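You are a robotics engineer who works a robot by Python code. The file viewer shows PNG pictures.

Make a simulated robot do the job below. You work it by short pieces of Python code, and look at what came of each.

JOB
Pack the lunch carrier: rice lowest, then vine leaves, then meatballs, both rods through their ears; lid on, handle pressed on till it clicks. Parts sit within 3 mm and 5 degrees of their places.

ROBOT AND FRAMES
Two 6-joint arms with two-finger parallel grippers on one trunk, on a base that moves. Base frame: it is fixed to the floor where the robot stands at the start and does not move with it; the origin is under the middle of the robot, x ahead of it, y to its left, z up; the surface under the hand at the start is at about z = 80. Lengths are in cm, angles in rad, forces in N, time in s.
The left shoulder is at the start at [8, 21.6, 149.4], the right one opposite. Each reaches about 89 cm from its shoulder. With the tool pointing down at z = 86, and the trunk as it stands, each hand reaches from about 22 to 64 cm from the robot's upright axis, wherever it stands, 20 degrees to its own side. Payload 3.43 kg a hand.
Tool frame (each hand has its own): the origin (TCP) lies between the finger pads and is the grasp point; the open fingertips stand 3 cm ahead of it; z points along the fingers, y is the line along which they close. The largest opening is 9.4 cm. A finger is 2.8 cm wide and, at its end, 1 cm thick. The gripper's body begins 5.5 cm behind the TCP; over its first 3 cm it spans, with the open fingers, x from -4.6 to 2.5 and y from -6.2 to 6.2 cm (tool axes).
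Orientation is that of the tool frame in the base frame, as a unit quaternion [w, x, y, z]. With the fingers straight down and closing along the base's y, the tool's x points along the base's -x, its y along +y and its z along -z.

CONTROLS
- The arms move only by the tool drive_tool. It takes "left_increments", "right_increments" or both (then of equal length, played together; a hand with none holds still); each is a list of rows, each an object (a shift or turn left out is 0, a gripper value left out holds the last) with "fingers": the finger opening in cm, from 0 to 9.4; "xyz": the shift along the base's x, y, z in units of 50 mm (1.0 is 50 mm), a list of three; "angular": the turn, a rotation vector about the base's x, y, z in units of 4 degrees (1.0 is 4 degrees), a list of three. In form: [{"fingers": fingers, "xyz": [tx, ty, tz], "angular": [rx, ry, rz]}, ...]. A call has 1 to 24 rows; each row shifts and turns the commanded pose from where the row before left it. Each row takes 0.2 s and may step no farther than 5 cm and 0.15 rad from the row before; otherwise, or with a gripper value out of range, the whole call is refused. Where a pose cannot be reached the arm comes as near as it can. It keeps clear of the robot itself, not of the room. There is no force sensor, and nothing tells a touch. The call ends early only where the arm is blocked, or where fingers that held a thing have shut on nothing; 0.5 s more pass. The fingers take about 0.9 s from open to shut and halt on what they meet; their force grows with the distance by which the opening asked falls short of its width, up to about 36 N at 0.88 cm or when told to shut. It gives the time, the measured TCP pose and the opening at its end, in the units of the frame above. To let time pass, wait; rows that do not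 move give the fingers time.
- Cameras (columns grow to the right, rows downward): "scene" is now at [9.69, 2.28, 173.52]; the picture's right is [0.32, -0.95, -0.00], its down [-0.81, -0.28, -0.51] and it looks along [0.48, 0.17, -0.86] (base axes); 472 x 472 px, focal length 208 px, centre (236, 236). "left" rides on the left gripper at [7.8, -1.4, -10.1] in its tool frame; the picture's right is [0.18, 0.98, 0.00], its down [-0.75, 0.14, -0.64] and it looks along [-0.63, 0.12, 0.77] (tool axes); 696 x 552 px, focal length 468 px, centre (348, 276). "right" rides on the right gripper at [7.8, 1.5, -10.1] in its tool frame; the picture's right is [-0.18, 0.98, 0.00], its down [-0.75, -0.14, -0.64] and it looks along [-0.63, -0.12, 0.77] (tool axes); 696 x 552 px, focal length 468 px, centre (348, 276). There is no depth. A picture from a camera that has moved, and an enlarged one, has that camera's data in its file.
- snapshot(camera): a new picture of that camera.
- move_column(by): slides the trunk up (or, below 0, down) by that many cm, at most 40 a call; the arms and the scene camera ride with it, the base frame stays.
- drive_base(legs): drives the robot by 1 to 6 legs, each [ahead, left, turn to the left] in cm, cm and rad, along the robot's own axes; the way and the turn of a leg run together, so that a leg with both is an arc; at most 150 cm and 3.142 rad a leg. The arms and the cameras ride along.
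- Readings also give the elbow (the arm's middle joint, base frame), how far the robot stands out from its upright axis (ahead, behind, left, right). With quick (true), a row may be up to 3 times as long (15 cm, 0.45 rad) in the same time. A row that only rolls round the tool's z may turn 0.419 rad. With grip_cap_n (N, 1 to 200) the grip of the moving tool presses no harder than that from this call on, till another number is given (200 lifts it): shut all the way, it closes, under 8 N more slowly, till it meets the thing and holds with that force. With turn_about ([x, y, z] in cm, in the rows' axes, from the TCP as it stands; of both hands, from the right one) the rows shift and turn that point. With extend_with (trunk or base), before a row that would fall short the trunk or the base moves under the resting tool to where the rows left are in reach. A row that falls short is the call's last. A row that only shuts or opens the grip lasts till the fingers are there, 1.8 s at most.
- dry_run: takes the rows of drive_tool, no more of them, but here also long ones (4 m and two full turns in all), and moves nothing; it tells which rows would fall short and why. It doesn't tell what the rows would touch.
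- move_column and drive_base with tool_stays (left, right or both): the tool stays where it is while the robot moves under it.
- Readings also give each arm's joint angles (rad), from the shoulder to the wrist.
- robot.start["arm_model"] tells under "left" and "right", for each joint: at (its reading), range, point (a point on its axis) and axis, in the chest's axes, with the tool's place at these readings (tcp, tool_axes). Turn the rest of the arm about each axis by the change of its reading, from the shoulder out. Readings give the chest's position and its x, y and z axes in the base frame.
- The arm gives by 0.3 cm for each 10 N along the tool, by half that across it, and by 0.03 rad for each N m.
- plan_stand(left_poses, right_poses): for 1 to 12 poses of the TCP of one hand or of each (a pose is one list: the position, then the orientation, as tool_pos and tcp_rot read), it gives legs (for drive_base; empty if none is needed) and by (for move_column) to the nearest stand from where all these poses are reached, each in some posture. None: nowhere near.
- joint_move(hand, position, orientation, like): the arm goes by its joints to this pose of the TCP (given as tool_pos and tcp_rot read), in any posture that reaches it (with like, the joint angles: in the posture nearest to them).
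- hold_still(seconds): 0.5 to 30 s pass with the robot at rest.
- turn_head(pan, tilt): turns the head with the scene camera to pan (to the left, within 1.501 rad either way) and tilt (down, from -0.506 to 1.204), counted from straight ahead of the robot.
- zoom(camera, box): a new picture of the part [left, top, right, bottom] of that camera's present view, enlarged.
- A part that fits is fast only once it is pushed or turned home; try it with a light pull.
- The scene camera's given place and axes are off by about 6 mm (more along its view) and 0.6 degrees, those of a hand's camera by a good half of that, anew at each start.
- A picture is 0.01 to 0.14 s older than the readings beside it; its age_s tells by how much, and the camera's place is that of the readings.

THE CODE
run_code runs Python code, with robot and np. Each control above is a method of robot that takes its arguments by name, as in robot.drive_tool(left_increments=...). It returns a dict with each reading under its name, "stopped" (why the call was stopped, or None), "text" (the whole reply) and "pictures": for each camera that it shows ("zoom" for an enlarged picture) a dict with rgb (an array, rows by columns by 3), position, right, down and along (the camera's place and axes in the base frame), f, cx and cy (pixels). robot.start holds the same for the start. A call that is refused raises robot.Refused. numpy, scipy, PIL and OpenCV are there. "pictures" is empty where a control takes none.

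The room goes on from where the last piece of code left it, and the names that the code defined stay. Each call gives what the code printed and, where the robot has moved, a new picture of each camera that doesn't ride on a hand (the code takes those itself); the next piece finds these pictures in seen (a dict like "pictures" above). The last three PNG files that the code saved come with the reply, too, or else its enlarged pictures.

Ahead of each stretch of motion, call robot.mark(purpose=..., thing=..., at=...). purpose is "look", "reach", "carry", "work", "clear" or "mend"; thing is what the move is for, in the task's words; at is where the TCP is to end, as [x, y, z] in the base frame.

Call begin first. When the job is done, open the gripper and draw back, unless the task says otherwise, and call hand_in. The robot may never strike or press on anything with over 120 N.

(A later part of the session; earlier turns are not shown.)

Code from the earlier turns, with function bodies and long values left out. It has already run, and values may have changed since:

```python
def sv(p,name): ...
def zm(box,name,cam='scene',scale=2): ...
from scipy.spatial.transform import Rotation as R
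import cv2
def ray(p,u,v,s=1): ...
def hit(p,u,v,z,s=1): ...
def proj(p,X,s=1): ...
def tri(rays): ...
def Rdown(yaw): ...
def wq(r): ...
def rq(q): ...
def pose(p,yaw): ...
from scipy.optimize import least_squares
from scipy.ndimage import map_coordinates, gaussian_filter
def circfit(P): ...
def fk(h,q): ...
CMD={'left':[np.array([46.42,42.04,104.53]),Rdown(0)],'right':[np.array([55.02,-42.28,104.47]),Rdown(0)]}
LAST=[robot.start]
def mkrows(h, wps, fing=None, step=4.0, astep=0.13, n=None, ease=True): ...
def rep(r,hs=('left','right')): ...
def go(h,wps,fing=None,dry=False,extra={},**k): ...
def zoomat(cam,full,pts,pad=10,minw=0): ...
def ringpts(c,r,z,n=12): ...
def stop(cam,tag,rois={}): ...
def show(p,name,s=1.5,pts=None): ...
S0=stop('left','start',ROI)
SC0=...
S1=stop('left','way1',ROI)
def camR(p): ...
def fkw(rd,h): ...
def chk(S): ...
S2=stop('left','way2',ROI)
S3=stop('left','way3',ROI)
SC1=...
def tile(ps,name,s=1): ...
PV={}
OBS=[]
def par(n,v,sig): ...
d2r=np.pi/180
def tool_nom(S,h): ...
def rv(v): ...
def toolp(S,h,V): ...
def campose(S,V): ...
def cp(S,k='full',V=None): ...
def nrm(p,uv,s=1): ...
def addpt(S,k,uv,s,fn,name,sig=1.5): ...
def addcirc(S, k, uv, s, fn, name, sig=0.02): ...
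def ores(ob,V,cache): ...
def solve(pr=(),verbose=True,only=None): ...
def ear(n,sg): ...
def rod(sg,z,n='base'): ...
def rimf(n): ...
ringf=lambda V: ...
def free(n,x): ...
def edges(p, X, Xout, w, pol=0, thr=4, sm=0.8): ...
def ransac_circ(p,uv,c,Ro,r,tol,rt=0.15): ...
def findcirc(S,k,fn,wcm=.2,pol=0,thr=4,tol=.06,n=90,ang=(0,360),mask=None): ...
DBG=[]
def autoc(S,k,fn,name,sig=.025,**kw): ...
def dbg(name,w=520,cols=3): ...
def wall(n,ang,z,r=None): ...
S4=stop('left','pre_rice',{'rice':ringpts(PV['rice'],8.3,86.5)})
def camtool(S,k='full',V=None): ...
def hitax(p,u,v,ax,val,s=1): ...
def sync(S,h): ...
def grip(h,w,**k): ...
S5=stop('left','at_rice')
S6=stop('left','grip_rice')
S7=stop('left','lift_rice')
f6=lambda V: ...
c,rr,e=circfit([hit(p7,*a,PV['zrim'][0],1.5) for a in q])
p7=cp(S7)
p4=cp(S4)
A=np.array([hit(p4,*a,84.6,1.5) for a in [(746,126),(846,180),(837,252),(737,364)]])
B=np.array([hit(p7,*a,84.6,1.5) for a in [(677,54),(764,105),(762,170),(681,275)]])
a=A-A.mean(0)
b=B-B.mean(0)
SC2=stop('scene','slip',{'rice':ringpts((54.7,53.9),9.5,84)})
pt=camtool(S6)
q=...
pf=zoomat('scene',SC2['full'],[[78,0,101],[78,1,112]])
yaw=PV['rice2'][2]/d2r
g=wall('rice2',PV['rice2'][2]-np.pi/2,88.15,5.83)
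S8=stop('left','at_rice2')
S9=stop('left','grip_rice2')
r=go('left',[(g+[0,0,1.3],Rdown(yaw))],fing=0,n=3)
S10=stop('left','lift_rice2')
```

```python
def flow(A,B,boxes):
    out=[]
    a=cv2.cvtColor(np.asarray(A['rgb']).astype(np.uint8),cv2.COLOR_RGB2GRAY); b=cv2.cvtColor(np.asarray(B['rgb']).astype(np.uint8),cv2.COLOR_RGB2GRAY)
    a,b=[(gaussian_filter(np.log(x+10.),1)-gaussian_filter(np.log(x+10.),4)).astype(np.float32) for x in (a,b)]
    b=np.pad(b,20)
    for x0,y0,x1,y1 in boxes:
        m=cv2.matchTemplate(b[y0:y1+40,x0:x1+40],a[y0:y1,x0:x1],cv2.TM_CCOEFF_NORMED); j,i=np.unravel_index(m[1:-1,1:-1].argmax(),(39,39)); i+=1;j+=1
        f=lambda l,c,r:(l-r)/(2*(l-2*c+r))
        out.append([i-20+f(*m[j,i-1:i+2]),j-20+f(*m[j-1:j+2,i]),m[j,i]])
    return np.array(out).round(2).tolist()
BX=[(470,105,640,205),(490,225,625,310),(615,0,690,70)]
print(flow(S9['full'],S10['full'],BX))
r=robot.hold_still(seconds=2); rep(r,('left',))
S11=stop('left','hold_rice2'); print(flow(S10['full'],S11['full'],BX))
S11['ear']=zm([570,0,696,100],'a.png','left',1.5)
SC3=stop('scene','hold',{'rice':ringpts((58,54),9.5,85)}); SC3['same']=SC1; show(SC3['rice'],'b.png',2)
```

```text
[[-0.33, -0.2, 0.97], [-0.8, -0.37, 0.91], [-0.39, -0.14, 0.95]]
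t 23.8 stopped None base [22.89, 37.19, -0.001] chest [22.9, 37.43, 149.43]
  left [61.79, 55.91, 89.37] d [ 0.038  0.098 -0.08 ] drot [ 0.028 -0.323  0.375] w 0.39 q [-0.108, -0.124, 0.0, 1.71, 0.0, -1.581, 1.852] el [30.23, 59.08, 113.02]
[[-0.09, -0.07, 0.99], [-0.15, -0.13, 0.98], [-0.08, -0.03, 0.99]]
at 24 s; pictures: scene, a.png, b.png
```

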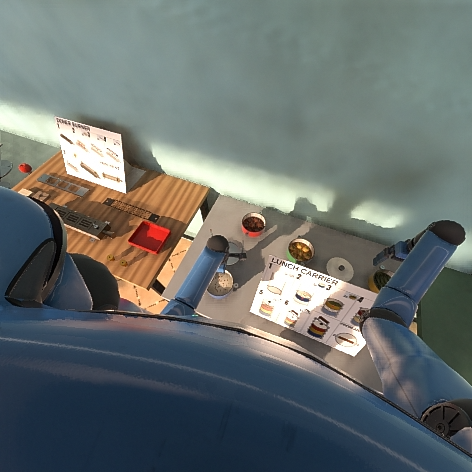

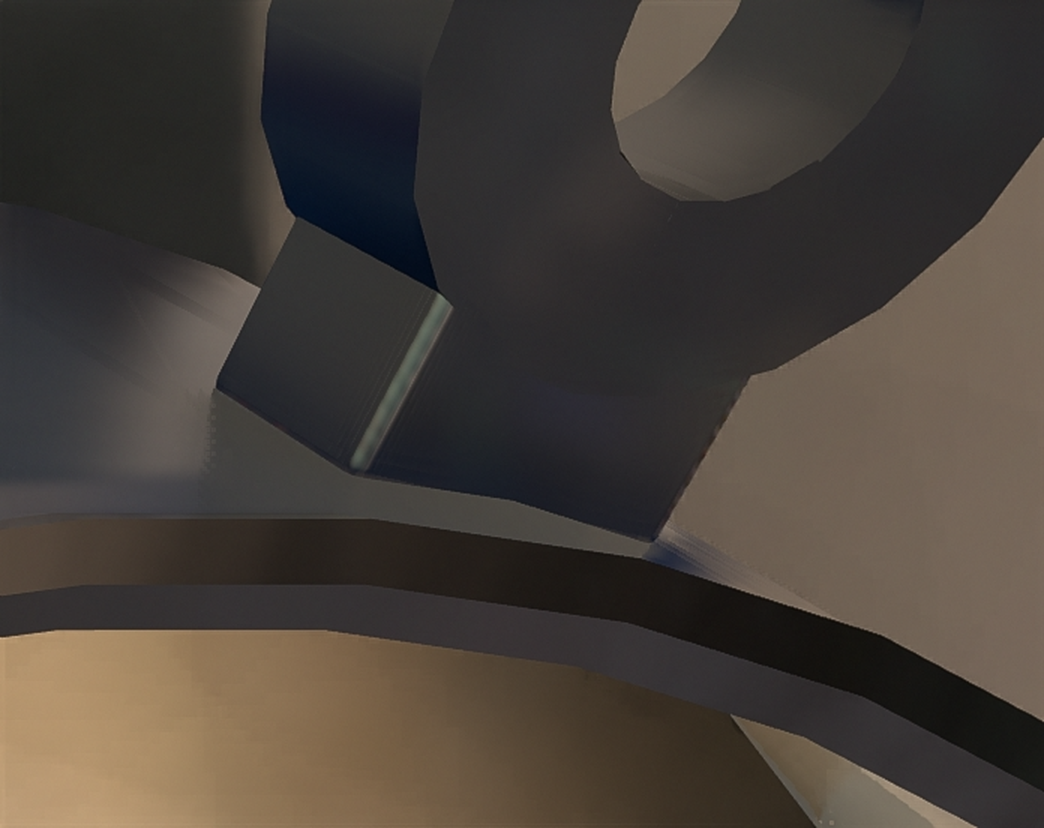

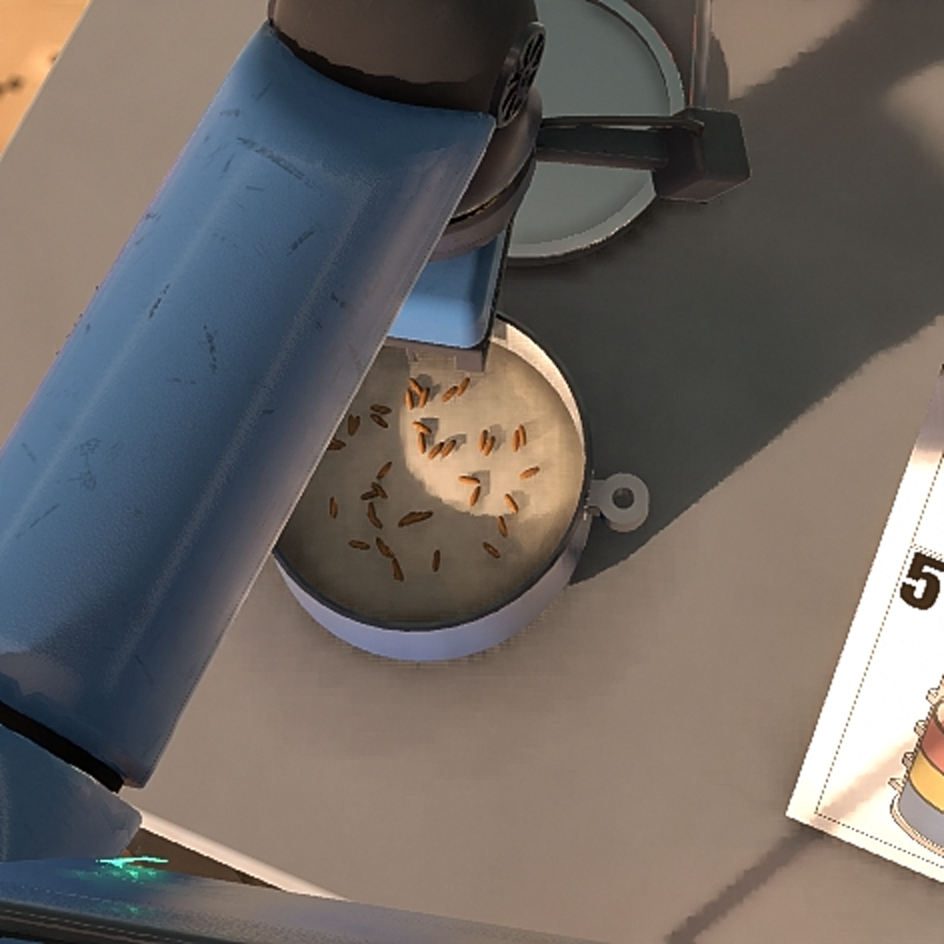

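```python
FL=np.diag([1.,-1,-1])
par('rh',.38,.2);par('re',.9,.3);par('eh',1.0,.5)
def held(S,h,n,V,St=None):
    t,Rt=toolp(St or S,h,V); return t+Rt@V[n][:3],Rt@rv(V[n][3:])@FL
def hrim(S,h,n): 
    def f(V):
        c,Ro=held(S,h,n,V); return c,Ro,V['Rin'][0],0
    return f
def hearp(S,h,n,sg,bot=0):
    def f(V):
        c,Ro=held(S,h,n,V); return c+Ro@[sg*V['L'][0],0,-V['dear'][0]-bot*V['eh'][0]]
    return f
def hearc(S,h,n,sg,rn,bot=0):
    def f(V):
        c,Ro=held(S,h,n,V); return c+Ro@[sg*V['L'][0],0,-V['dear'][0]-bot*V['eh'][0]],Ro,V[rn][0],0
    return f
par('h_rice',[0,5.85,1.05,0,0,0],[1,1,1,.05,.05,.05])
autoc(S11,'full',hrim(S11,'left','h_rice'),'rim',pol=-1,wcm=.2,thr=2,tol=.03,sig=.012,n=140)
addcirc(S11,'ear',[(636,5),(617,55),(611,108),(620,152),(642,182),(682,200),(725,200),(770,189),(820,158),(866,118),(903,60),(921,10)],1.5,hearc(S11,'left','h_rice',1,'rh'),'hole',.01)
addcirc(S11,'ear',[(450,5),(421,95),(414,195),(438,288),(775,369),(880,308),(980,221),(1040,142)],1.5,hearc(S11,'left','h_rice',1,'re'),'earo',.015)
addcirc(S11,'ear',[(618,122),(665,100),(708,60),(738,10)],1.5,hearc(S11,'left','h_rice',1,'rh',1),'holeb',.01)
addcirc(S11,'ear',[(267,15),(261,118),(286,205)],1.5,hearc(S11,'left','h_rice',1,'re',1),'earb',.015)
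addpt(SC3,'rice',(623,497),2,hearp(S11,'left','h_rice',1),'ear')
autoc(SC3,'rice',hrim(S11,'left','h_rice'),'rim',pol=-1)
addpt(S11,'full',(72,371),1.5,rod(1,'zb'),'footL',2.5)
autoc(S11,'full',ringf,'ring',sig=.03,ang=(100,165),n=40)
autoc(S8,'full',rimf('rice2'),'rim',pol=-1,wcm=.2,thr=2,tol=.03,sig=.015); autoc(S8,'full',ringf,'ring',sig=.03,ang=(100,165),n=40)
def autorod(S,k,sg,z0,z1,n='base',wcm=.25,N=14,sig=.02,name=None):
    p=cp(S,k); a=rod(sg,'zb',n)(PV); X=np.c_[np.full(N,a[0]),np.full(N,a[1]),np.linspace(z0,z1,N)]
    side=np.cross([0,0,1],a-p['position']); side/=np.linalg.norm(side); im=gaussian_filter(np.log(np.asarray(p['rgb'],float)+15),(.7,.7,0)); H,W=im.shape[:2]
    ss=np.arange(-.3-wcm-.05,.3+wcm+.051,.01); out=[]
    for x in X:
        q=np.array([proj(p,x+[0,0,dz]+ss[:,None]*side) for dz in np.linspace(-.25,.25,7)])
        if q.min()<2 or q[...,0].max()>W-2 or q[...,1].max()>H-2: continue
        pr=np.array([map_coordinates(im[...,c],[q[...,1]-.5,q[...,0]-.5],order=1).mean(0) for c in range(3)])
        g=np.sqrt(np.sqrt((gaussian_filter(np.gradient(pr,axis=1),(0,1.5))**2).sum(0)))
        sc,i,w=max(((g[:-w]*g[w:]).max(),(g[:-w]*g[w:]).argmax(),w) for w in range(52,64))
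        out.append((x,(ss[i]+ss[i+w])/2,w))
    if len(out)<3: print('rod none'); return
    o=np.array([b for a_,b,c in out]); keep=np.abs(o-np.median(o))<.07
    uv=np.array([proj(p,x+b*side) for x,b,c in out])[keep]; name=name or 'rod%d'%sg
    print(S['tag'],name,o.round(2),np.median([c for a_,b,c in out]))
    OBS[:]=[ob for ob in OBS if not(ob['S'] is S and ob['name']==name)]
    fr=rod(sg,'zb',n)
    OBS.append(dict(t='l',S=S,n=nrm(S[k],uv),fn=lambda V:(fr(V),np.array([0,0,1.])),sig=sig*np.sqrt(len(uv)/2)/np.linalg.norm(X.mean(0)-p['position']),name=name)); DBG.append((S[k],uv))
autorod(S11,'full',1,83.7,87); autorod(S7,'full',1,84,92); autorod(S2,'full',1,84,90); autorod(S1,'base',1,83.5,84.2,N=4); autorod(S0,'l2',-1,83.6,86.5); autorod(SC0,'rod',-1,86,98.5); autorod(SC1,'base',-1,90,98.5)
KEY=['m_scene','m_left','zrim','dear','Rin','L','zb','ztip','base']
solve(KEY+['h_rice','rh','re','eh'],verbose=['hold','hold_rice2']); dbg('a.png',400,4)
```

```text
hold_rice2 rod1 [0.13 0.11 0.11 0.11 0.11 0.11] 57.0
lift_rice rod1 [0.07 0.07 0.08 0.08 0.08 0.07 0.08 0.08 0.08 0.08] 59.0
way2 rod1 [0.04 0.06 0.06 0.06 0.06 0.06 0.06 0.06 0.06 0.06] 58.0
way1 rod1 [0.01 0.01 0.01 0.01] 59.0
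start rod-1 [0.02 0.23 0.03 0.03 0.02 0.02 0.02 0.02 0.02 0.02 0.02 0.02 0.03 0.03] 62.0
start rod-1 [-0.34  0.08  0.08 -0.34 -0.24 -0.    0.01 -0.26 -0.01 -0.   -0.02 -0.01
 -0.01  0.  ] 57.5
stand rod-1 [ 0.06  0.02  0.03  0.04  0.06 -0.02 -0.01  0.01 -0.   -0.01 -0.03 -0.09
 -0.03  0.03] 54.0
it 3 chi2 278.1065661765176 prior 30.79200448478015
m_scene [ 0.283  0.29   0.599 -0.006  0.001 -0.   ] +- [0.208 0.281 0.354 0.002 0.002 0.003]
m_left [ 0.063 -0.013 -0.118 -0.001  0.001 -0.001] +- [0.063 0.211 0.254 0.001 0.002 0.002]
zrim [87.14] +- [0.328]
dear [0.661] +- [0.026]
Rin [5.725] +- [0.015]
L [7.169] +- [0.02]
zb [83.026] +- [0.332]
ztip [99.915] +- [0.329]
base [72.166 57.083  1.532] +- [0.075 0.085 0.004]
h_rice [-0.     5.849  1.058  0.007 -0.002  0.008] +- [0.044 0.042 0.325 0.002 0.002 0.004]
rh [0.396] +- [0.004]
re [0.909] +- [0.006]
eh [0.848] +- [0.012]
   left hold_rice2 rim n 68 rms 0.0073
   left hold_rice2 hole n 12 rms 0.0037
   left hold_rice2 earo n 8 rms 0.0124
   left hold_rice2 holeb n 4 rms 0.0105
   left hold_rice2 earb n 3 rms 0.0430
   scene hold ear [ 0.6 -0.1]
   scene hold rim n 33 rms 0.0327
   left hold_rice2 footL [ 1.2 -1.1]
   left hold_rice2 ring n 28 rms 0.0360
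   left hold_rice2 rod1 n 6 rms 0.0005
at 24 s; pictures: a.png
```

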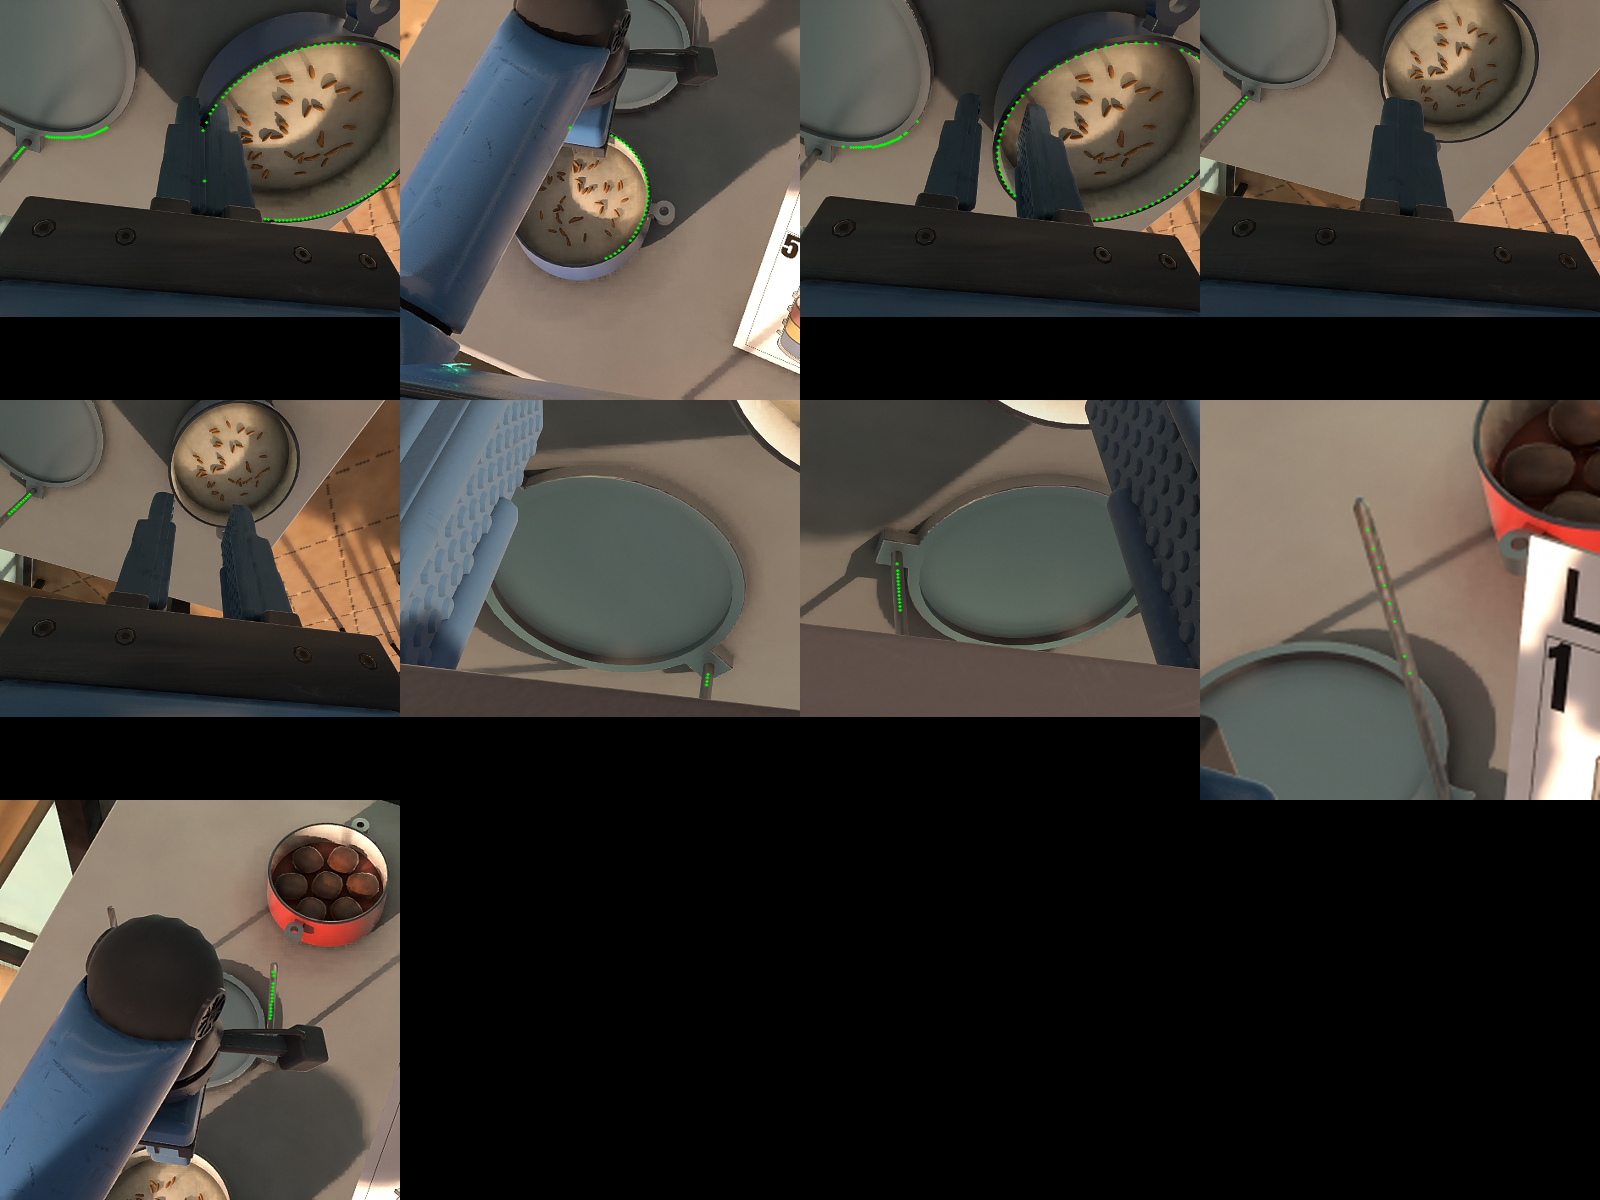

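```python
def toolfor(n,c,ang,V=None):
    V=V or PV; Ro=rv([0,0,ang]); Rt=Ro@(rv(V[n][3:])@FL).T; return np.array(c,float)-Rt@V[n][:3],R.from_matrix(Rt)
B=PV['base']; tg,Rg=toolfor('h_rice',[B[0],B[1],102.0],B[2]+np.pi); print(tg,np.degrees((Rg*Rdown(0).inv()).as_rotvec()))
robot.mark(purpose='carry',thing='rice tin',at=[float(tg[0]),float(tg[1]),88.6])
w=[(CMD['left'][0]+[1.5,.2,4],Rdown(96)),(tg+[-9.3,.3,-.7],Rg)]
go('left',w,fing=0,dry=True,step=2.2)
r=go('left',w,fing=0,step=2.2)
S12=stop('left','way_rice',{'rod':[rod(1,'zb')(PV),rod(1,'ztip')(PV)],'tip':[rod(1,'ztip')(PV)],'base':ringpts(B,8.3,83)})
print(flow(S11['full'],S12['full'],BX))
SC4=stop('scene','way_rice',{'a':ringpts((70,57),9.5,100)}); SC4['same']=SC1
P4=[rod(s,z)(PV) for s in (1,-1) for z in ('zb','ztip')]
show(S12['full'],'a.png',pts=proj(cp(S12),P4)); show(S12['tip'],'b.png',pts=proj(cp(S12,'tip'),P4)); show(SC4['a'],'c.png',2,pts=proj(cp(SC4,'a'),P4+[hearp(S12,'left','h_rice',1)(PV)]))
```

```text
[ 78.019  56.902 103.017] [ 0.212  0.418 88.209]
8 every row is in reach
t 25.9 stopped None base [22.89, 37.2, -0.001] chest [22.94, 37.48, 149.53]
  left [68.77, 57.31, 102.17] d [ 0.051  0.108 -0.147] drot [-0.189  0.087  0.494] w 0.39 q [-0.045, 0.103, 0.0, 1.868, 0.005, -1.976, 1.59] el [38.28, 58.71, 113.69]
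[[-0.56, 0.04, 0.83], [-0.28, -0.16, 0.94], [-0.39, -0.24, 0.95]]
at 26 s; pictures: scene, a.png, b.png, c.png
```

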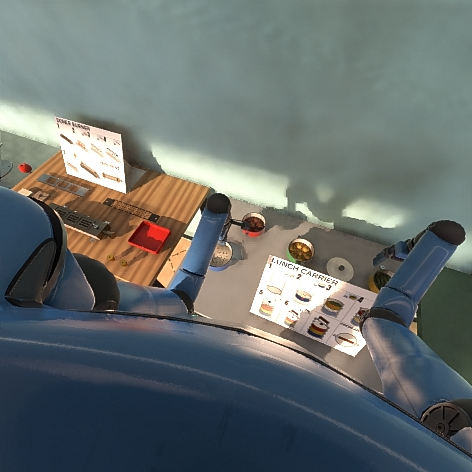

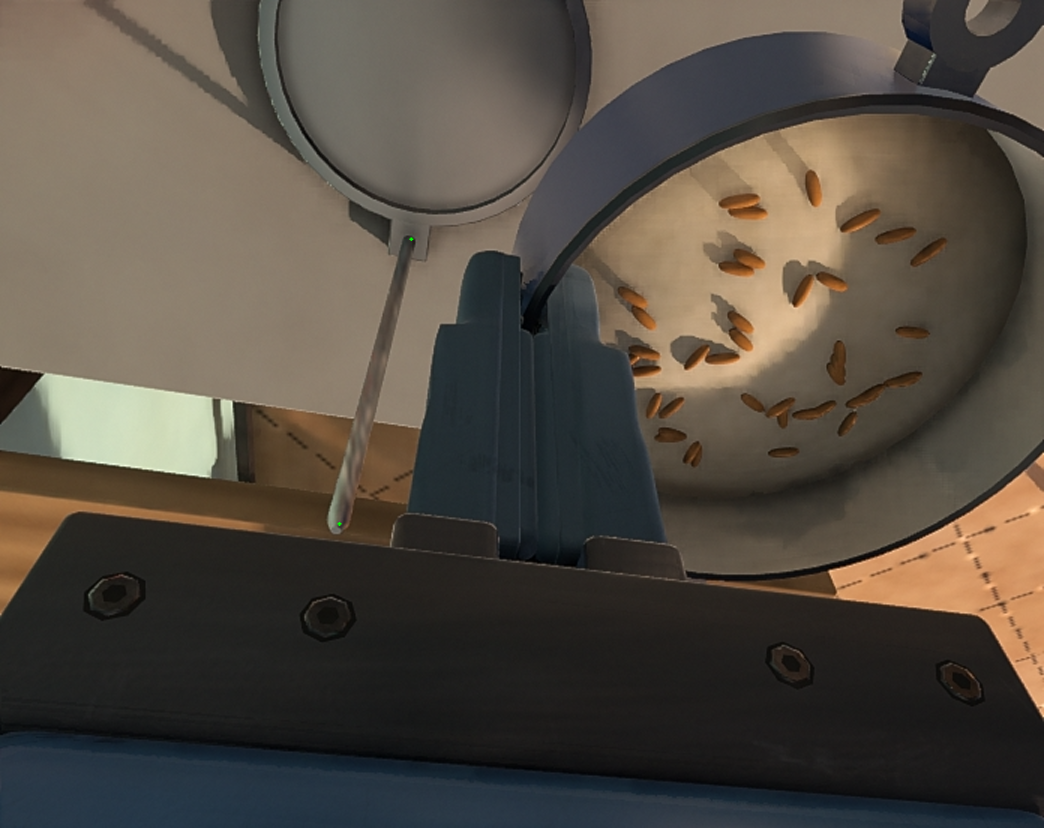

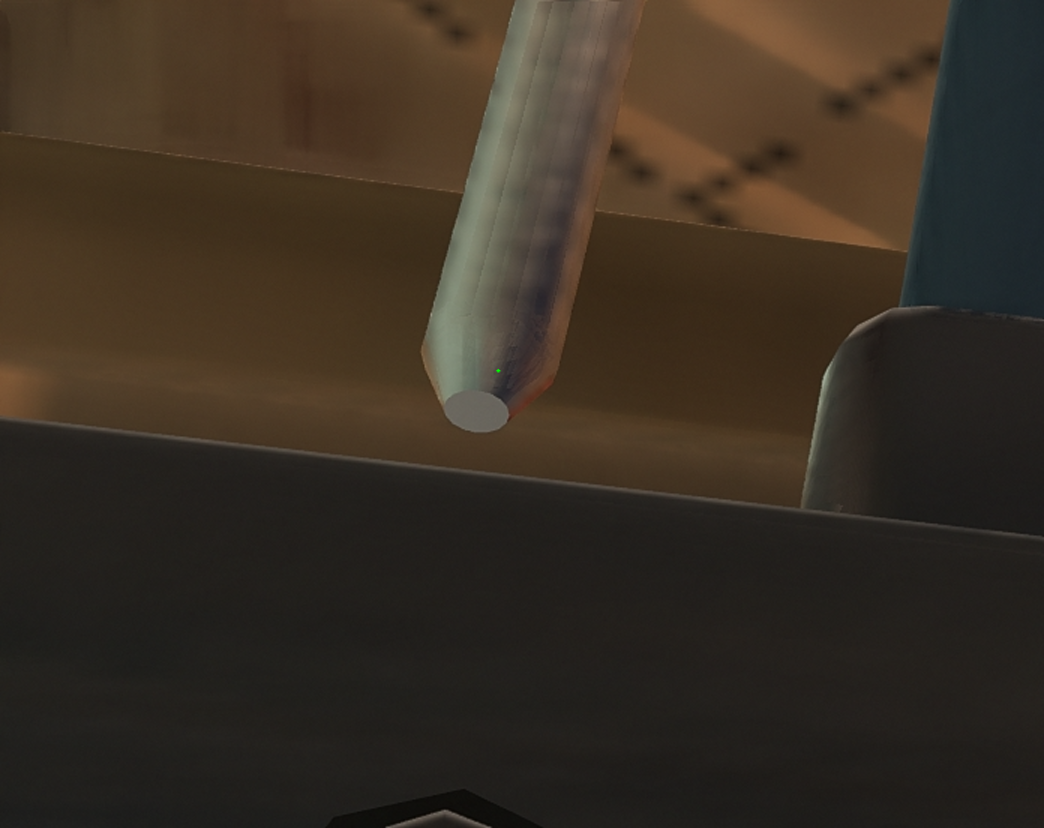

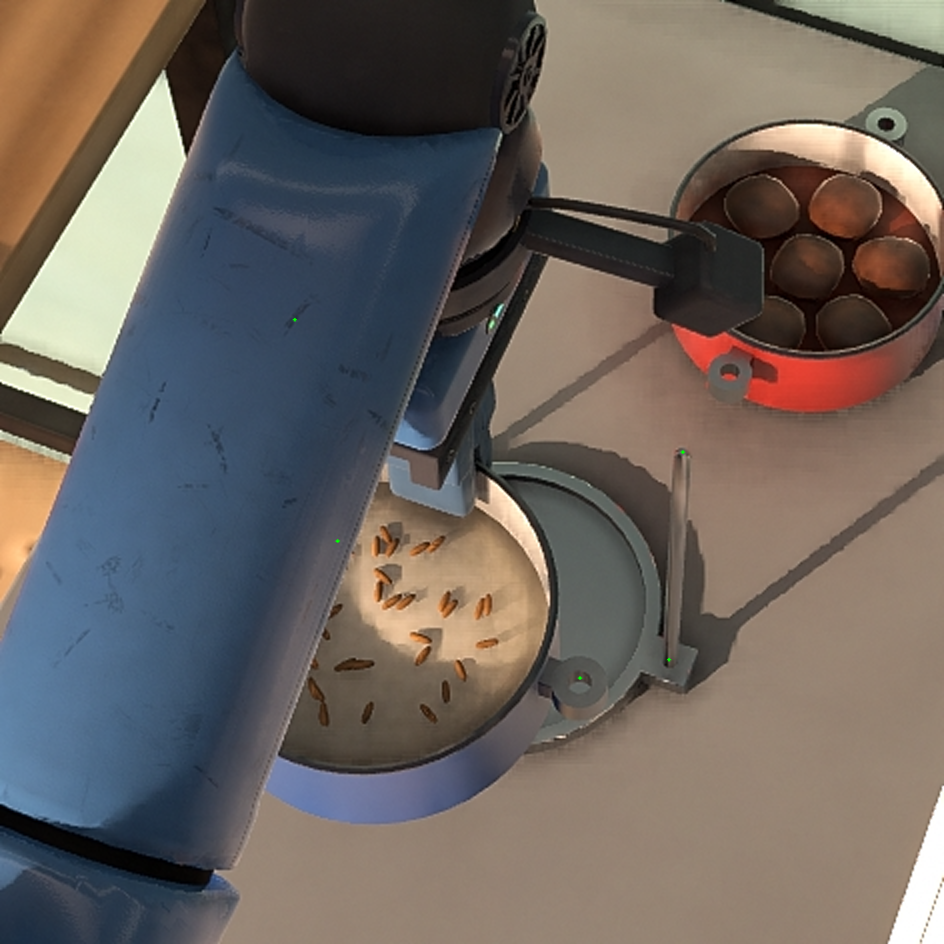

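```python
_campose=campose
def campose(S,V):
    o,Rc=_campose(S,V)
    if 'same' in S:
        k='e_'+S['tag']
        if k not in PV: par(k,np.zeros(3),.08)
        o=o+(V[k] if k in V else PV[k])+S.get('shift',0)
    return o,Rc
addpt(S12,'tip',(476.5,411.5),1.5,rod(1,'ztip'),'tipL',2)
autorod(S12,'rod',1,84,98); autoc(S12,'base',ringf,'ring',sig=.03,ang=(0,150))
addpt(SC4,'a',(683,453),2,rod(-1,'ztip'),'tipR');addpt(SC4,'a',(669,662),2,rod(-1,'zb'),'footR',2);addpt(SC4,'a',(581,682),2,hearp(S12,'left','h_rice',1),'ear',1)
addpt(SC4,'a',(886,124),2,ear('red',1),'red far',1);addpt(SC4,'a',(730,372),2,ear('red',-1),'red near',1)
solve(KEY+['h_rice'],verbose=['way_rice']); DBG.clear()
def bias(S,h):
    t,Rt=toolp(S,h,PV); c=S['cmd'][h]; return t-c[0],R.from_matrix(Rt)*c[1].inv()
for S in (S8,S11,S12):
    b=bias(S,'left'); print(b[0],b[1].as_rotvec()/d2r)
B=PV['base']; tg,Rg=toolfor('h_rice',[B[0],B[1],PV['ztip'][0]+1.5+.5],B[2]+np.pi)
b=bias(S12,'left'); tc,Rc=tg-b[0],b[1].inv()*Rg
r=go('left',[(tc+[-4,0,.15],Rc),(tc,Rc)],fing=0,step=2)
def hov(tag,h,n):
    S=stop(h,tag); SC=stop('scene',tag,{'R':[rod(-1,'ztip')(PV)],'L':[rod(1,'ztip')(PV)]}); SC['same']=SC1
    return S,SC
S13,SC5=hov('hov_rice','left','h_rice'); print(flow(S11['full'],S13['full'],BX))
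def offs(S,h,n,bn='base'):
    E=[hearp(S,h,n,s,1)(PV) for s in (1,-1)]
    for sg in (-1,1):
        T=rod(sg,'ztip',bn)(PV); e=min(E,key=lambda e:np.linalg.norm(e-T)); print('rod',sg,'ear-tip',e-T)
    c,Ro=held(S,h,n,PV); print('tilt',Ro[:2,2]/d2r)
offs(S13,'left','h_rice')
show(SC5['R'],'a.png',2,pts=proj(cp(SC5,'R'),[rod(-1,'ztip')(PV),rod(-1,'zb')(PV),ear('red',-1)(PV),hearp(S13,'left','h_rice',1)(PV)])); show(S13['full'],'b.png')
```

```text
way_rice rod1 [-0.07 -0.06 -0.07 -0.06 -0.06 -0.06 -0.06 -0.06 -0.05 -0.05 -0.05 -0.05
 -0.06 -0.06] 59.0
it 2 chi2 296.93835074162075 prior 36.62852549588048
m_scene [ 0.342  0.201  0.378 -0.007  0.001 -0.001] +- [0.196 0.251 0.343 0.002 0.002 0.003]
m_left [ 0.024 -0.065 -0.106 -0.001  0.002 -0.001] +- [0.059 0.209 0.253 0.001 0.002 0.002]
zrim [87.064] +- [0.326]
dear [0.656] +- [0.024]
Rin [5.74] +- [0.014]
L [7.184] +- [0.018]
zb [82.94] +- [0.329]
ztip [99.969] +- [0.324]
base [72.219 57.098  1.533] +- [0.067 0.077 0.003]
h_rice [ 0.009  5.828  1.106  0.007 -0.001  0.006] +- [0.044 0.042 0.323 0.002 0.002 0.004]
   left hold_rice2 earb n 3 rms 0.0435
   left way_rice tipL [-0.  -0.3]
   left way_rice rod1 n 14 rms 0.0006
   left way_rice ring n 70 rms 0.0224
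   scene way_rice tipR [-0.2 -0.5]
   scene way_rice footR [-0.  -0.7]
   scene way_rice ear [-0.3  0. ]
   scene way_rice red far [0.8 0.4]
   scene way_rice red near [-0.   0.3]
[0.009 0.054 0.015] [-0.125 -0.033  0.289]
[ 0.068  0.045 -0.152] [ 0.019 -0.384  0.416]
[ 0.014  0.149 -0.15 ] [-0.126  0.079  0.411]
t 28.1 stopped None base [22.89, 37.19, -0.001] chest [22.95, 37.47, 149.53]
  left [78.04, 56.84, 102.93] d [ 0.002  0.071 -0.255] drot [-0.062  0.169  0.485] w 0.39 q [-0.051, 0.358, 0.0, 1.545, 0.0, -1.909, 1.585] el [46.92, 58.31, 116.55]
[[-0.49, -0.02, 0.82], [-0.19, -0.06, 0.94], [-0.23, -0.14, 0.97]]
rod -1 ear-tip [-0.003 -0.025  0.564]
rod 1 ear-tip [-0.013 -0.025  0.587]
tilt [-0.001 -0.09 ]
at 28 s; pictures: scene, a.png, b.png
```

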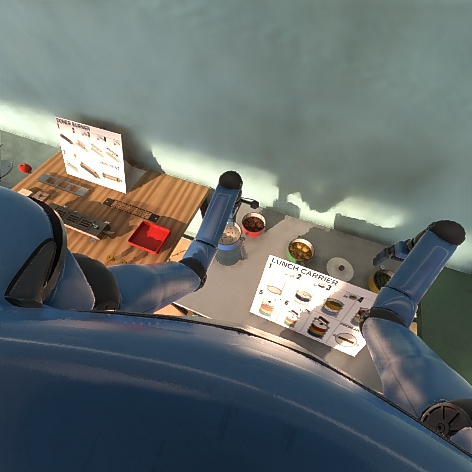

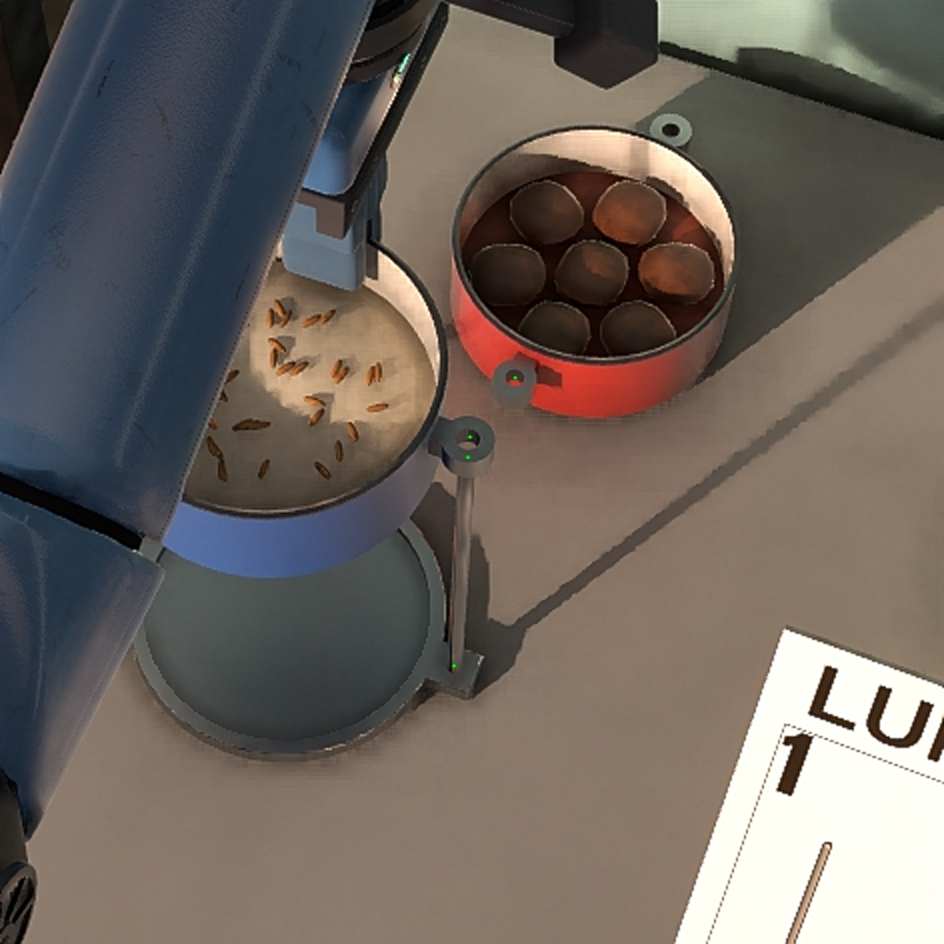

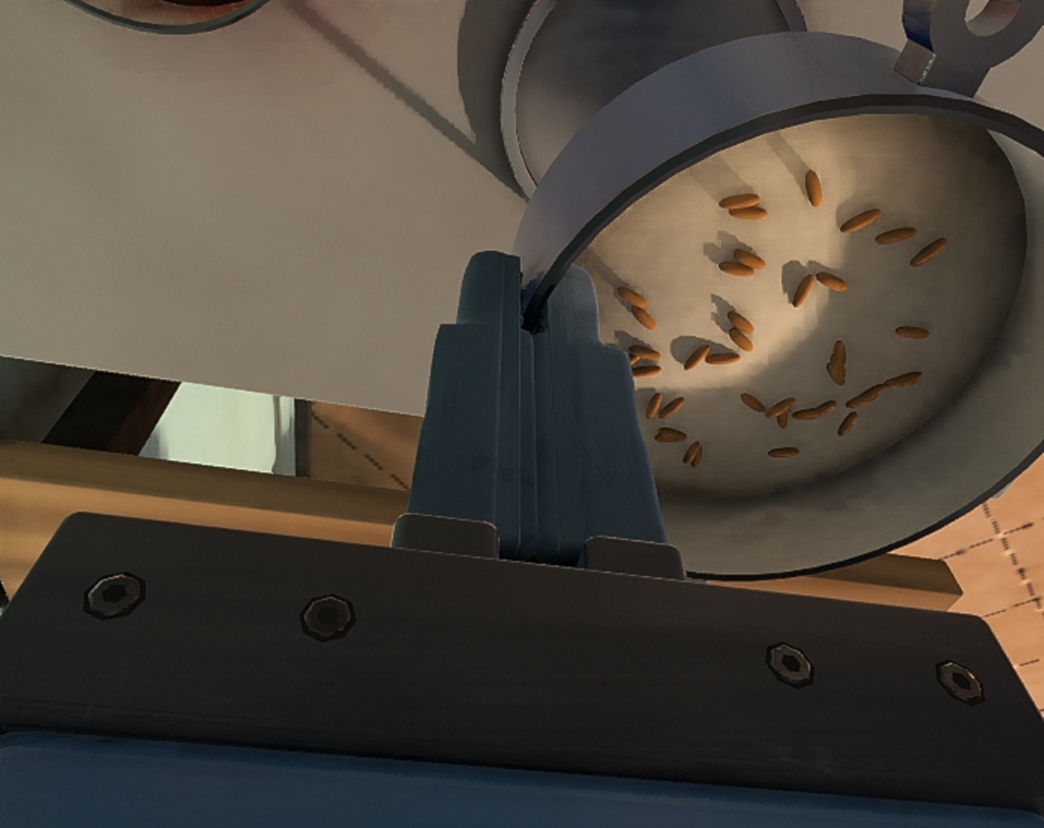

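```python
addpt(SC5,'R',(468.5,439.5),2,hearp(S13,'left','h_rice',1),'ear',1)
addpt(SC5,'R',(671,130),2,ear('red',1),'red far',1);addpt(SC5,'R',(515,378),2,ear('red',-1),'red near',1)
autorod(SC5,'R',-1,84,96)
solve(['base','h_rice'],verbose=['hov_rice']); DBG.clear(); offs(S13,'left','h_rice')
def corr(S,h,n,bn='base'):
    E=np.mean([hearp(S,h,n,s,1)(PV) for s in (1,-1)],0); return np.r_[PV[bn][:2]-E[:2],0]
d=corr(S13,'left','h_rice'); print(d)
c=CMD['left']
r=go('left',[(c[0]+d+[0,0,-.4],c[1]),(c[0]+d+[0,0,-1.7],c[1])],fing=0,step=.45)
S14,SC6=hov('in_rice','left','h_rice'); print(flow(S13['full'],S14['full'],BX)); offs(S14,'left','h_rice')
show(SC6['R'],'a.png',2); show(S14['full'],'b.png')
```

```text
hov_rice rod-1 [-0.04 -0.1   0.01 -0.   -0.01  0.01  0.01  0.    0.02  0.01  0.01  0.03
  0.01  0.05] 59.5
it 1 chi2 300.1012835431852 prior 36.06685682095458
base [72.243 57.086  1.532] +- [0.061 0.066 0.003]
h_rice [ 0.015  5.827  1.114  0.007 -0.002  0.007] +- [0.043 0.042 0.323 0.002 0.002 0.003]
   left hold_rice2 earb n 3 rms 0.0435
   scene hov_rice ear [ 0.1 -0.3]
   scene hov_rice red far [0.6 0.1]
   scene hov_rice red near [-0.   0.2]
   scene hov_rice rod-1 n 13 rms 0.0002
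rod -1 ear-tip [-0.056 -0.012  0.534]
rod 1 ear-tip [-0.058 -0.012  0.562]
tilt [-0.003 -0.113]
[0.057 0.012 0.   ]
t 29.3 stopped None base [22.89, 37.19, -0.001] chest [22.94, 37.47, 149.53]
  left [78.12, 56.83, 101.43] d [ 0.025  0.048 -0.055] drot [-0.066  0.007  0.323] w 0.39 q [-0.052, 0.351, 0.0, 1.503, 0.0, -1.859, 1.587] el [46.61, 58.28, 116.6]
[[0.01, -0.01, 1.0], [0.0, -0.02, 1.0], [-0.06, 0.17, 0.52]]
rod -1 ear-tip [ 0.062 -0.094 -1.08 ]
rod 1 ear-tip [ 0.062 -0.094 -1.054]
tilt [-0.085 -0.102]
at 29 s; pictures: scene, a.png, b.png
```

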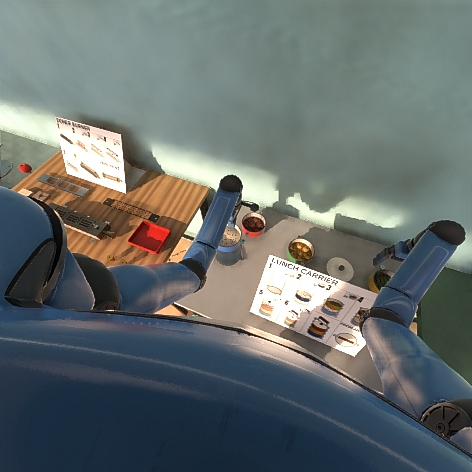

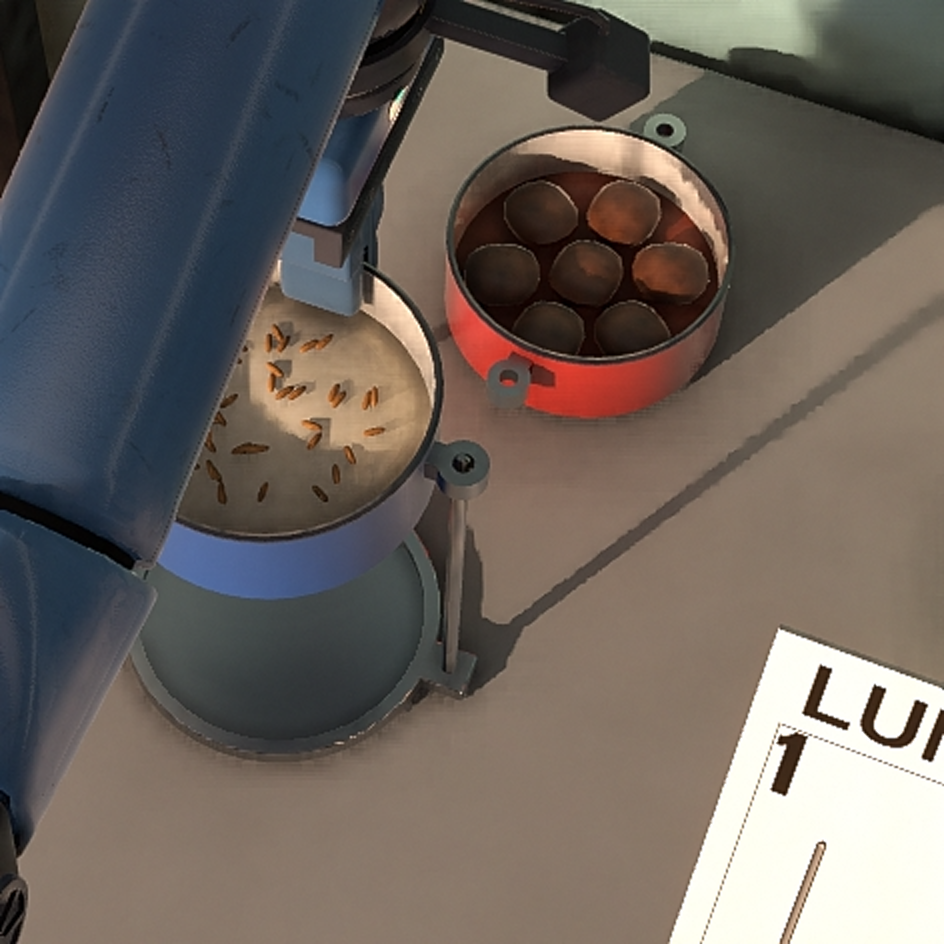

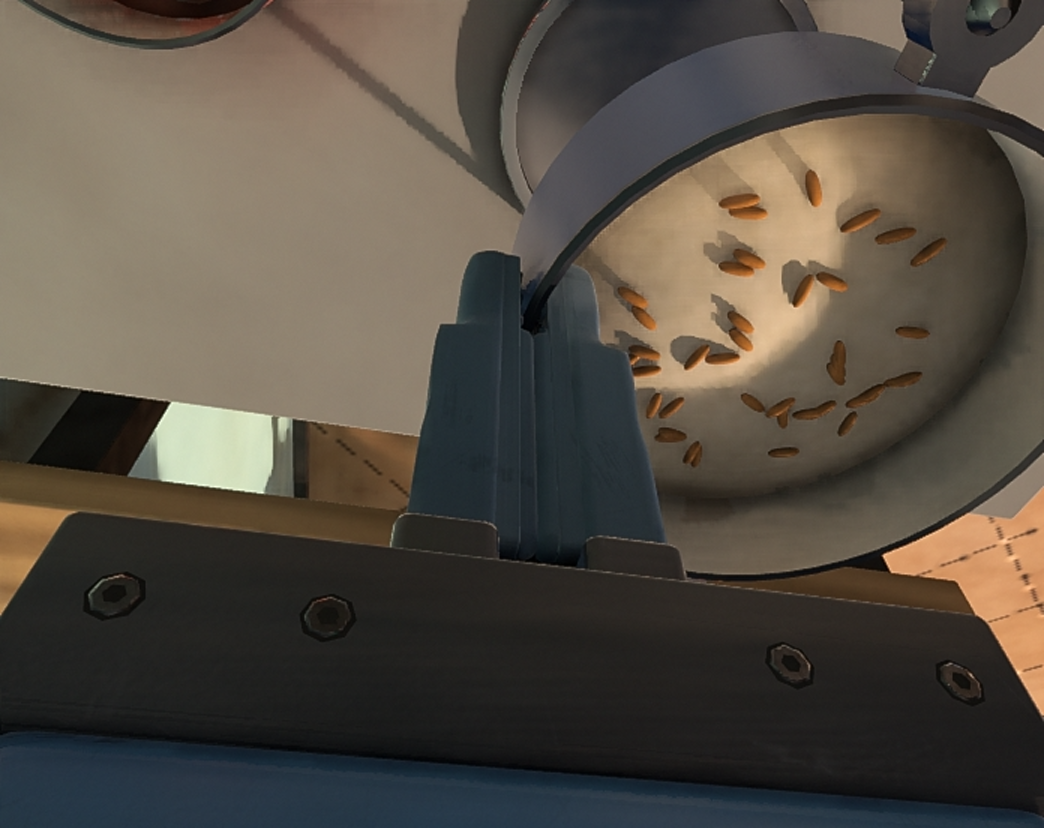

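```python
addpt(S14,'full',(1002,18),1.5,rod(-1,'ztip'),'tipR',1)
solve(['base','ztip'],verbose=False); offs(S14,'left','h_rice')
p1=cp(S1,'base'); B=PV['base']
rin=np.mean([np.linalg.norm(hit(p1,*a,PV['zb'][0],1.5)[:2]-B[:2]) for a in [(600,691),(480,676),(740,663),(862,540),(868,480)]]); print('ring inner',rin)
print('floor',[least_squares(lambda z:np.linalg.norm(hit(p1,*a,z[0],1.5)[:2]-B[:2])-rin,[82.5]).x for a in [(600,672),(480,657)]])
p2=cp(S0,'l2'); top=hit(p2,219,366,PV['zb'][0],1.5); print('table',tri([ray(p2,219,339,1.5),(top,np.array([0,0,1.]))]))
pt=camtool(S13); hh=PV['h_rice']
print('tin side height',[least_squares(lambda z:np.linalg.norm(hit(pt,*a,z[0],1.5)[:2]-hh[:2])-PV['Rin'][0]-.18,[5]).x-hh[2] for a in [(790,32),(680,55),(580,128)]])
```

```text
it 1 chi2 300.10960527436924 prior 36.09038497157392
base [72.243 57.083  1.532] +- [0.057 0.059 0.003]
ztip [99.97] +- [0.323]
   left hold_rice2 earb n 3 rms 0.0435
rod -1 ear-tip [ 0.06  -0.088 -1.078]
rod 1 ear-tip [ 0.06  -0.088 -1.052]
tilt [-0.084 -0.101]
ring inner 5.748934357057609
floor [array([82.415]), array([82.456])]
table (array([71.067, 49.088, 82.222]), [0.014, 0.014])
tin side height [array([4.67]), array([4.894]), array([4.753])]
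at 29 s; pictures: none, as the robot has not moved
```

```python
def steps(h,L,fing,**k):
    rows=[{'xyz':[float(a)/5 for a in d],'fingers':fing} for d in L]
    r=robot.drive_tool(**{h+'_increments':rows},**k); CMD[h]=[CMD[h][0]+np.sum(L,0),CMD[h][1]]; rep(r,(h,))
    if r['stopped']: print(r['text'])
    return r
L=[[-.03,.04,-.7]]+[[0,0,-a] for a in (1.3,1.6,1.6,1.6,1.6,1.5,1.2,.8,.45,.25,.1)]
print(np.sum(L,0))
r=steps('left',L,0)
S15,SC7=hov('down_rice','left','h_rice'); print(flow(S13['full'],S15['full'],BX)); offs(S15,'left','h_rice'); print(held(S15,'left','h_rice',PV)[0])
show(SC7['R'],'a.png',2); show(S15['full'],'b.png')
```

```text
[ -0.03   0.04 -12.7 ]
t 31.9 stopped None base [22.89, 37.19, -0.001] chest [22.93, 37.47, 149.53]
  left [78.04, 56.91, 88.59] d [-0.025  0.088 -0.195] drot [-0.066  0.007  0.323] w 0.34 q [-0.051, 0.363, 0.0, 1.082, 0.0, -1.452, 1.585] el [47.13, 58.31, 116.73]
[[0.03, 0.01, 1.0], [0.06, 0.03, 0.99], [0.03, 0.18, 0.65]]
rod -1 ear-tip [ -0.072  -0.042 -13.855]
rod 1 ear-tip [ -0.065  -0.043 -13.833]
tilt [-0.01  -0.088]
[72.175 57.038 87.633]
at 32 s; pictures: scene, a.png, b.png
```

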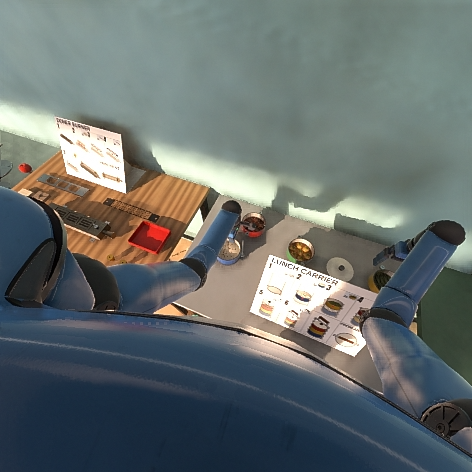

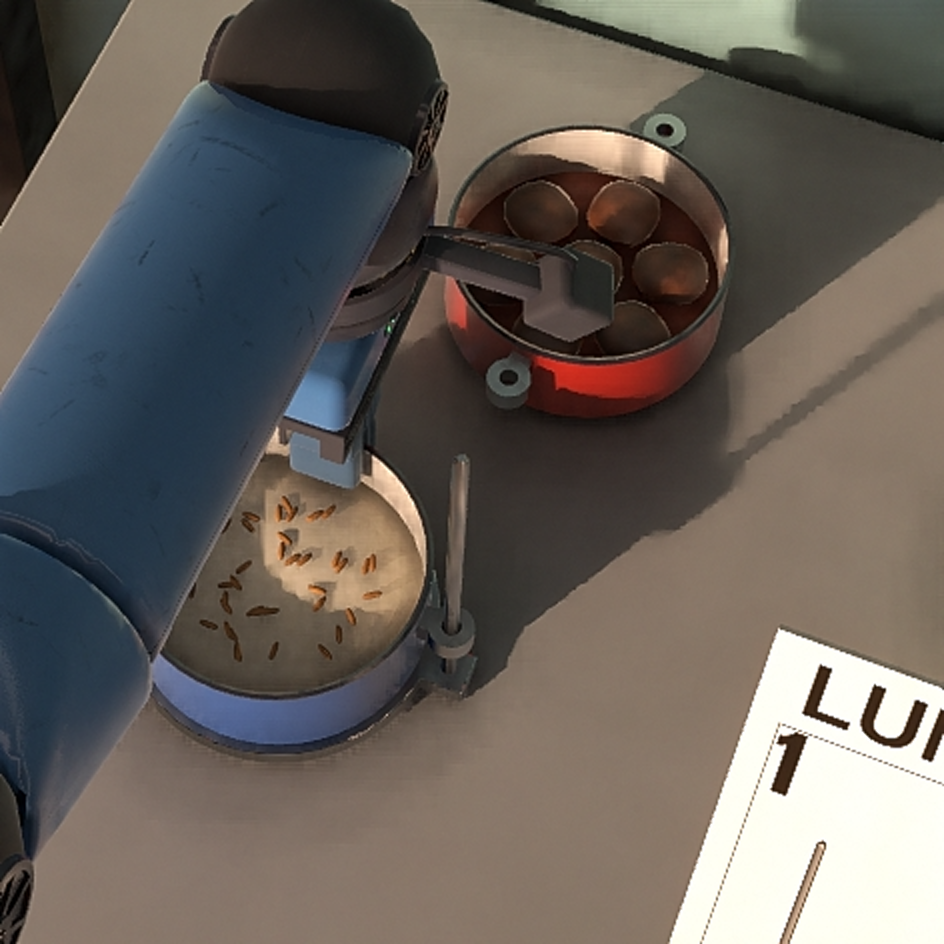

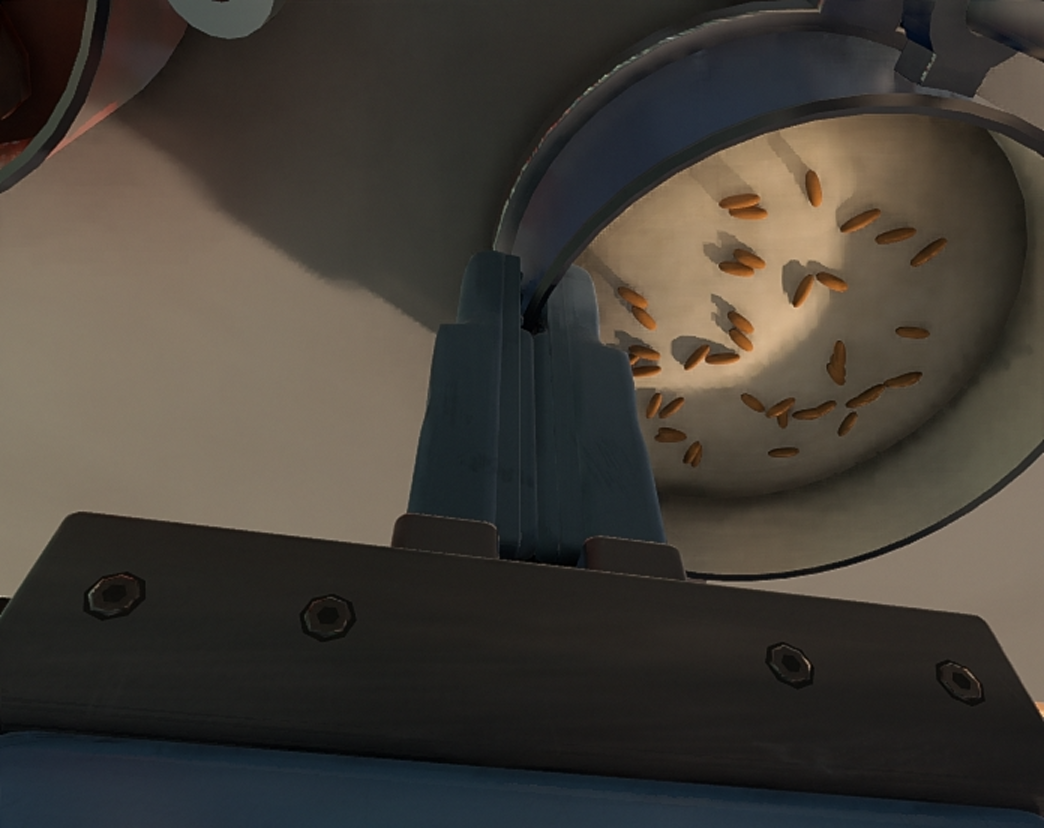

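```python
r=steps('left',[[0,0,-.2]],0)
S16=stop('left','seat_rice'); print(flow(S13['full'],S16['full'],BX))
robot.mark(purpose='clear',thing='rice tin',at=[85,78,112.5])
r=grip('left',2.4)
S17=stop('left','rel_rice'); print(flow(S13['full'],S17['full'],BX))
c=CMD['left']
w=[(c[0]+[0,0,4.5],c[1]),([81.5,60,104],Rdown(100)),([85,78,112.5],Rdown(184))]
go('left',w,fing=2.4,dry=True,astep=.12)
tile([S16['full'],S17['full']],'a.png')
```

```text
t 32.4 stopped None base [22.89, 37.19, -0.001] chest [22.92, 37.47, 149.53]
  left [77.97, 56.9, 88.43] d [-0.095  0.078 -0.155] drot [-0.066  0.007  0.323] w 0.34 q [-0.051, 0.365, 0.0, 1.072, 0.0, -1.443, 1.585] el [47.13, 58.31, 116.73]
[[0.03, 0.03, 1.0], [0.03, 0.02, 0.99], [0.04, 0.32, 0.57]]
t 33.1 stopped None base [22.89, 37.19, -0.001] chest [22.91, 37.42, 149.36]
  left [78.0, 56.89, 88.54] d [-0.065  0.068 -0.045] drot [-0.066  0.007  0.323] w 2.43 q [-0.051, 0.367, 0.0, 1.072, 0.0, -1.443, 1.585] el [46.99, 58.29, 116.74]
[[-1.38, -1.33, 0.94], [-1.17, -1.8, 0.94], [-2.7, -0.48, 0.49]]
18 every row is in reach
at 33 s; pictures: scene, a.png
```

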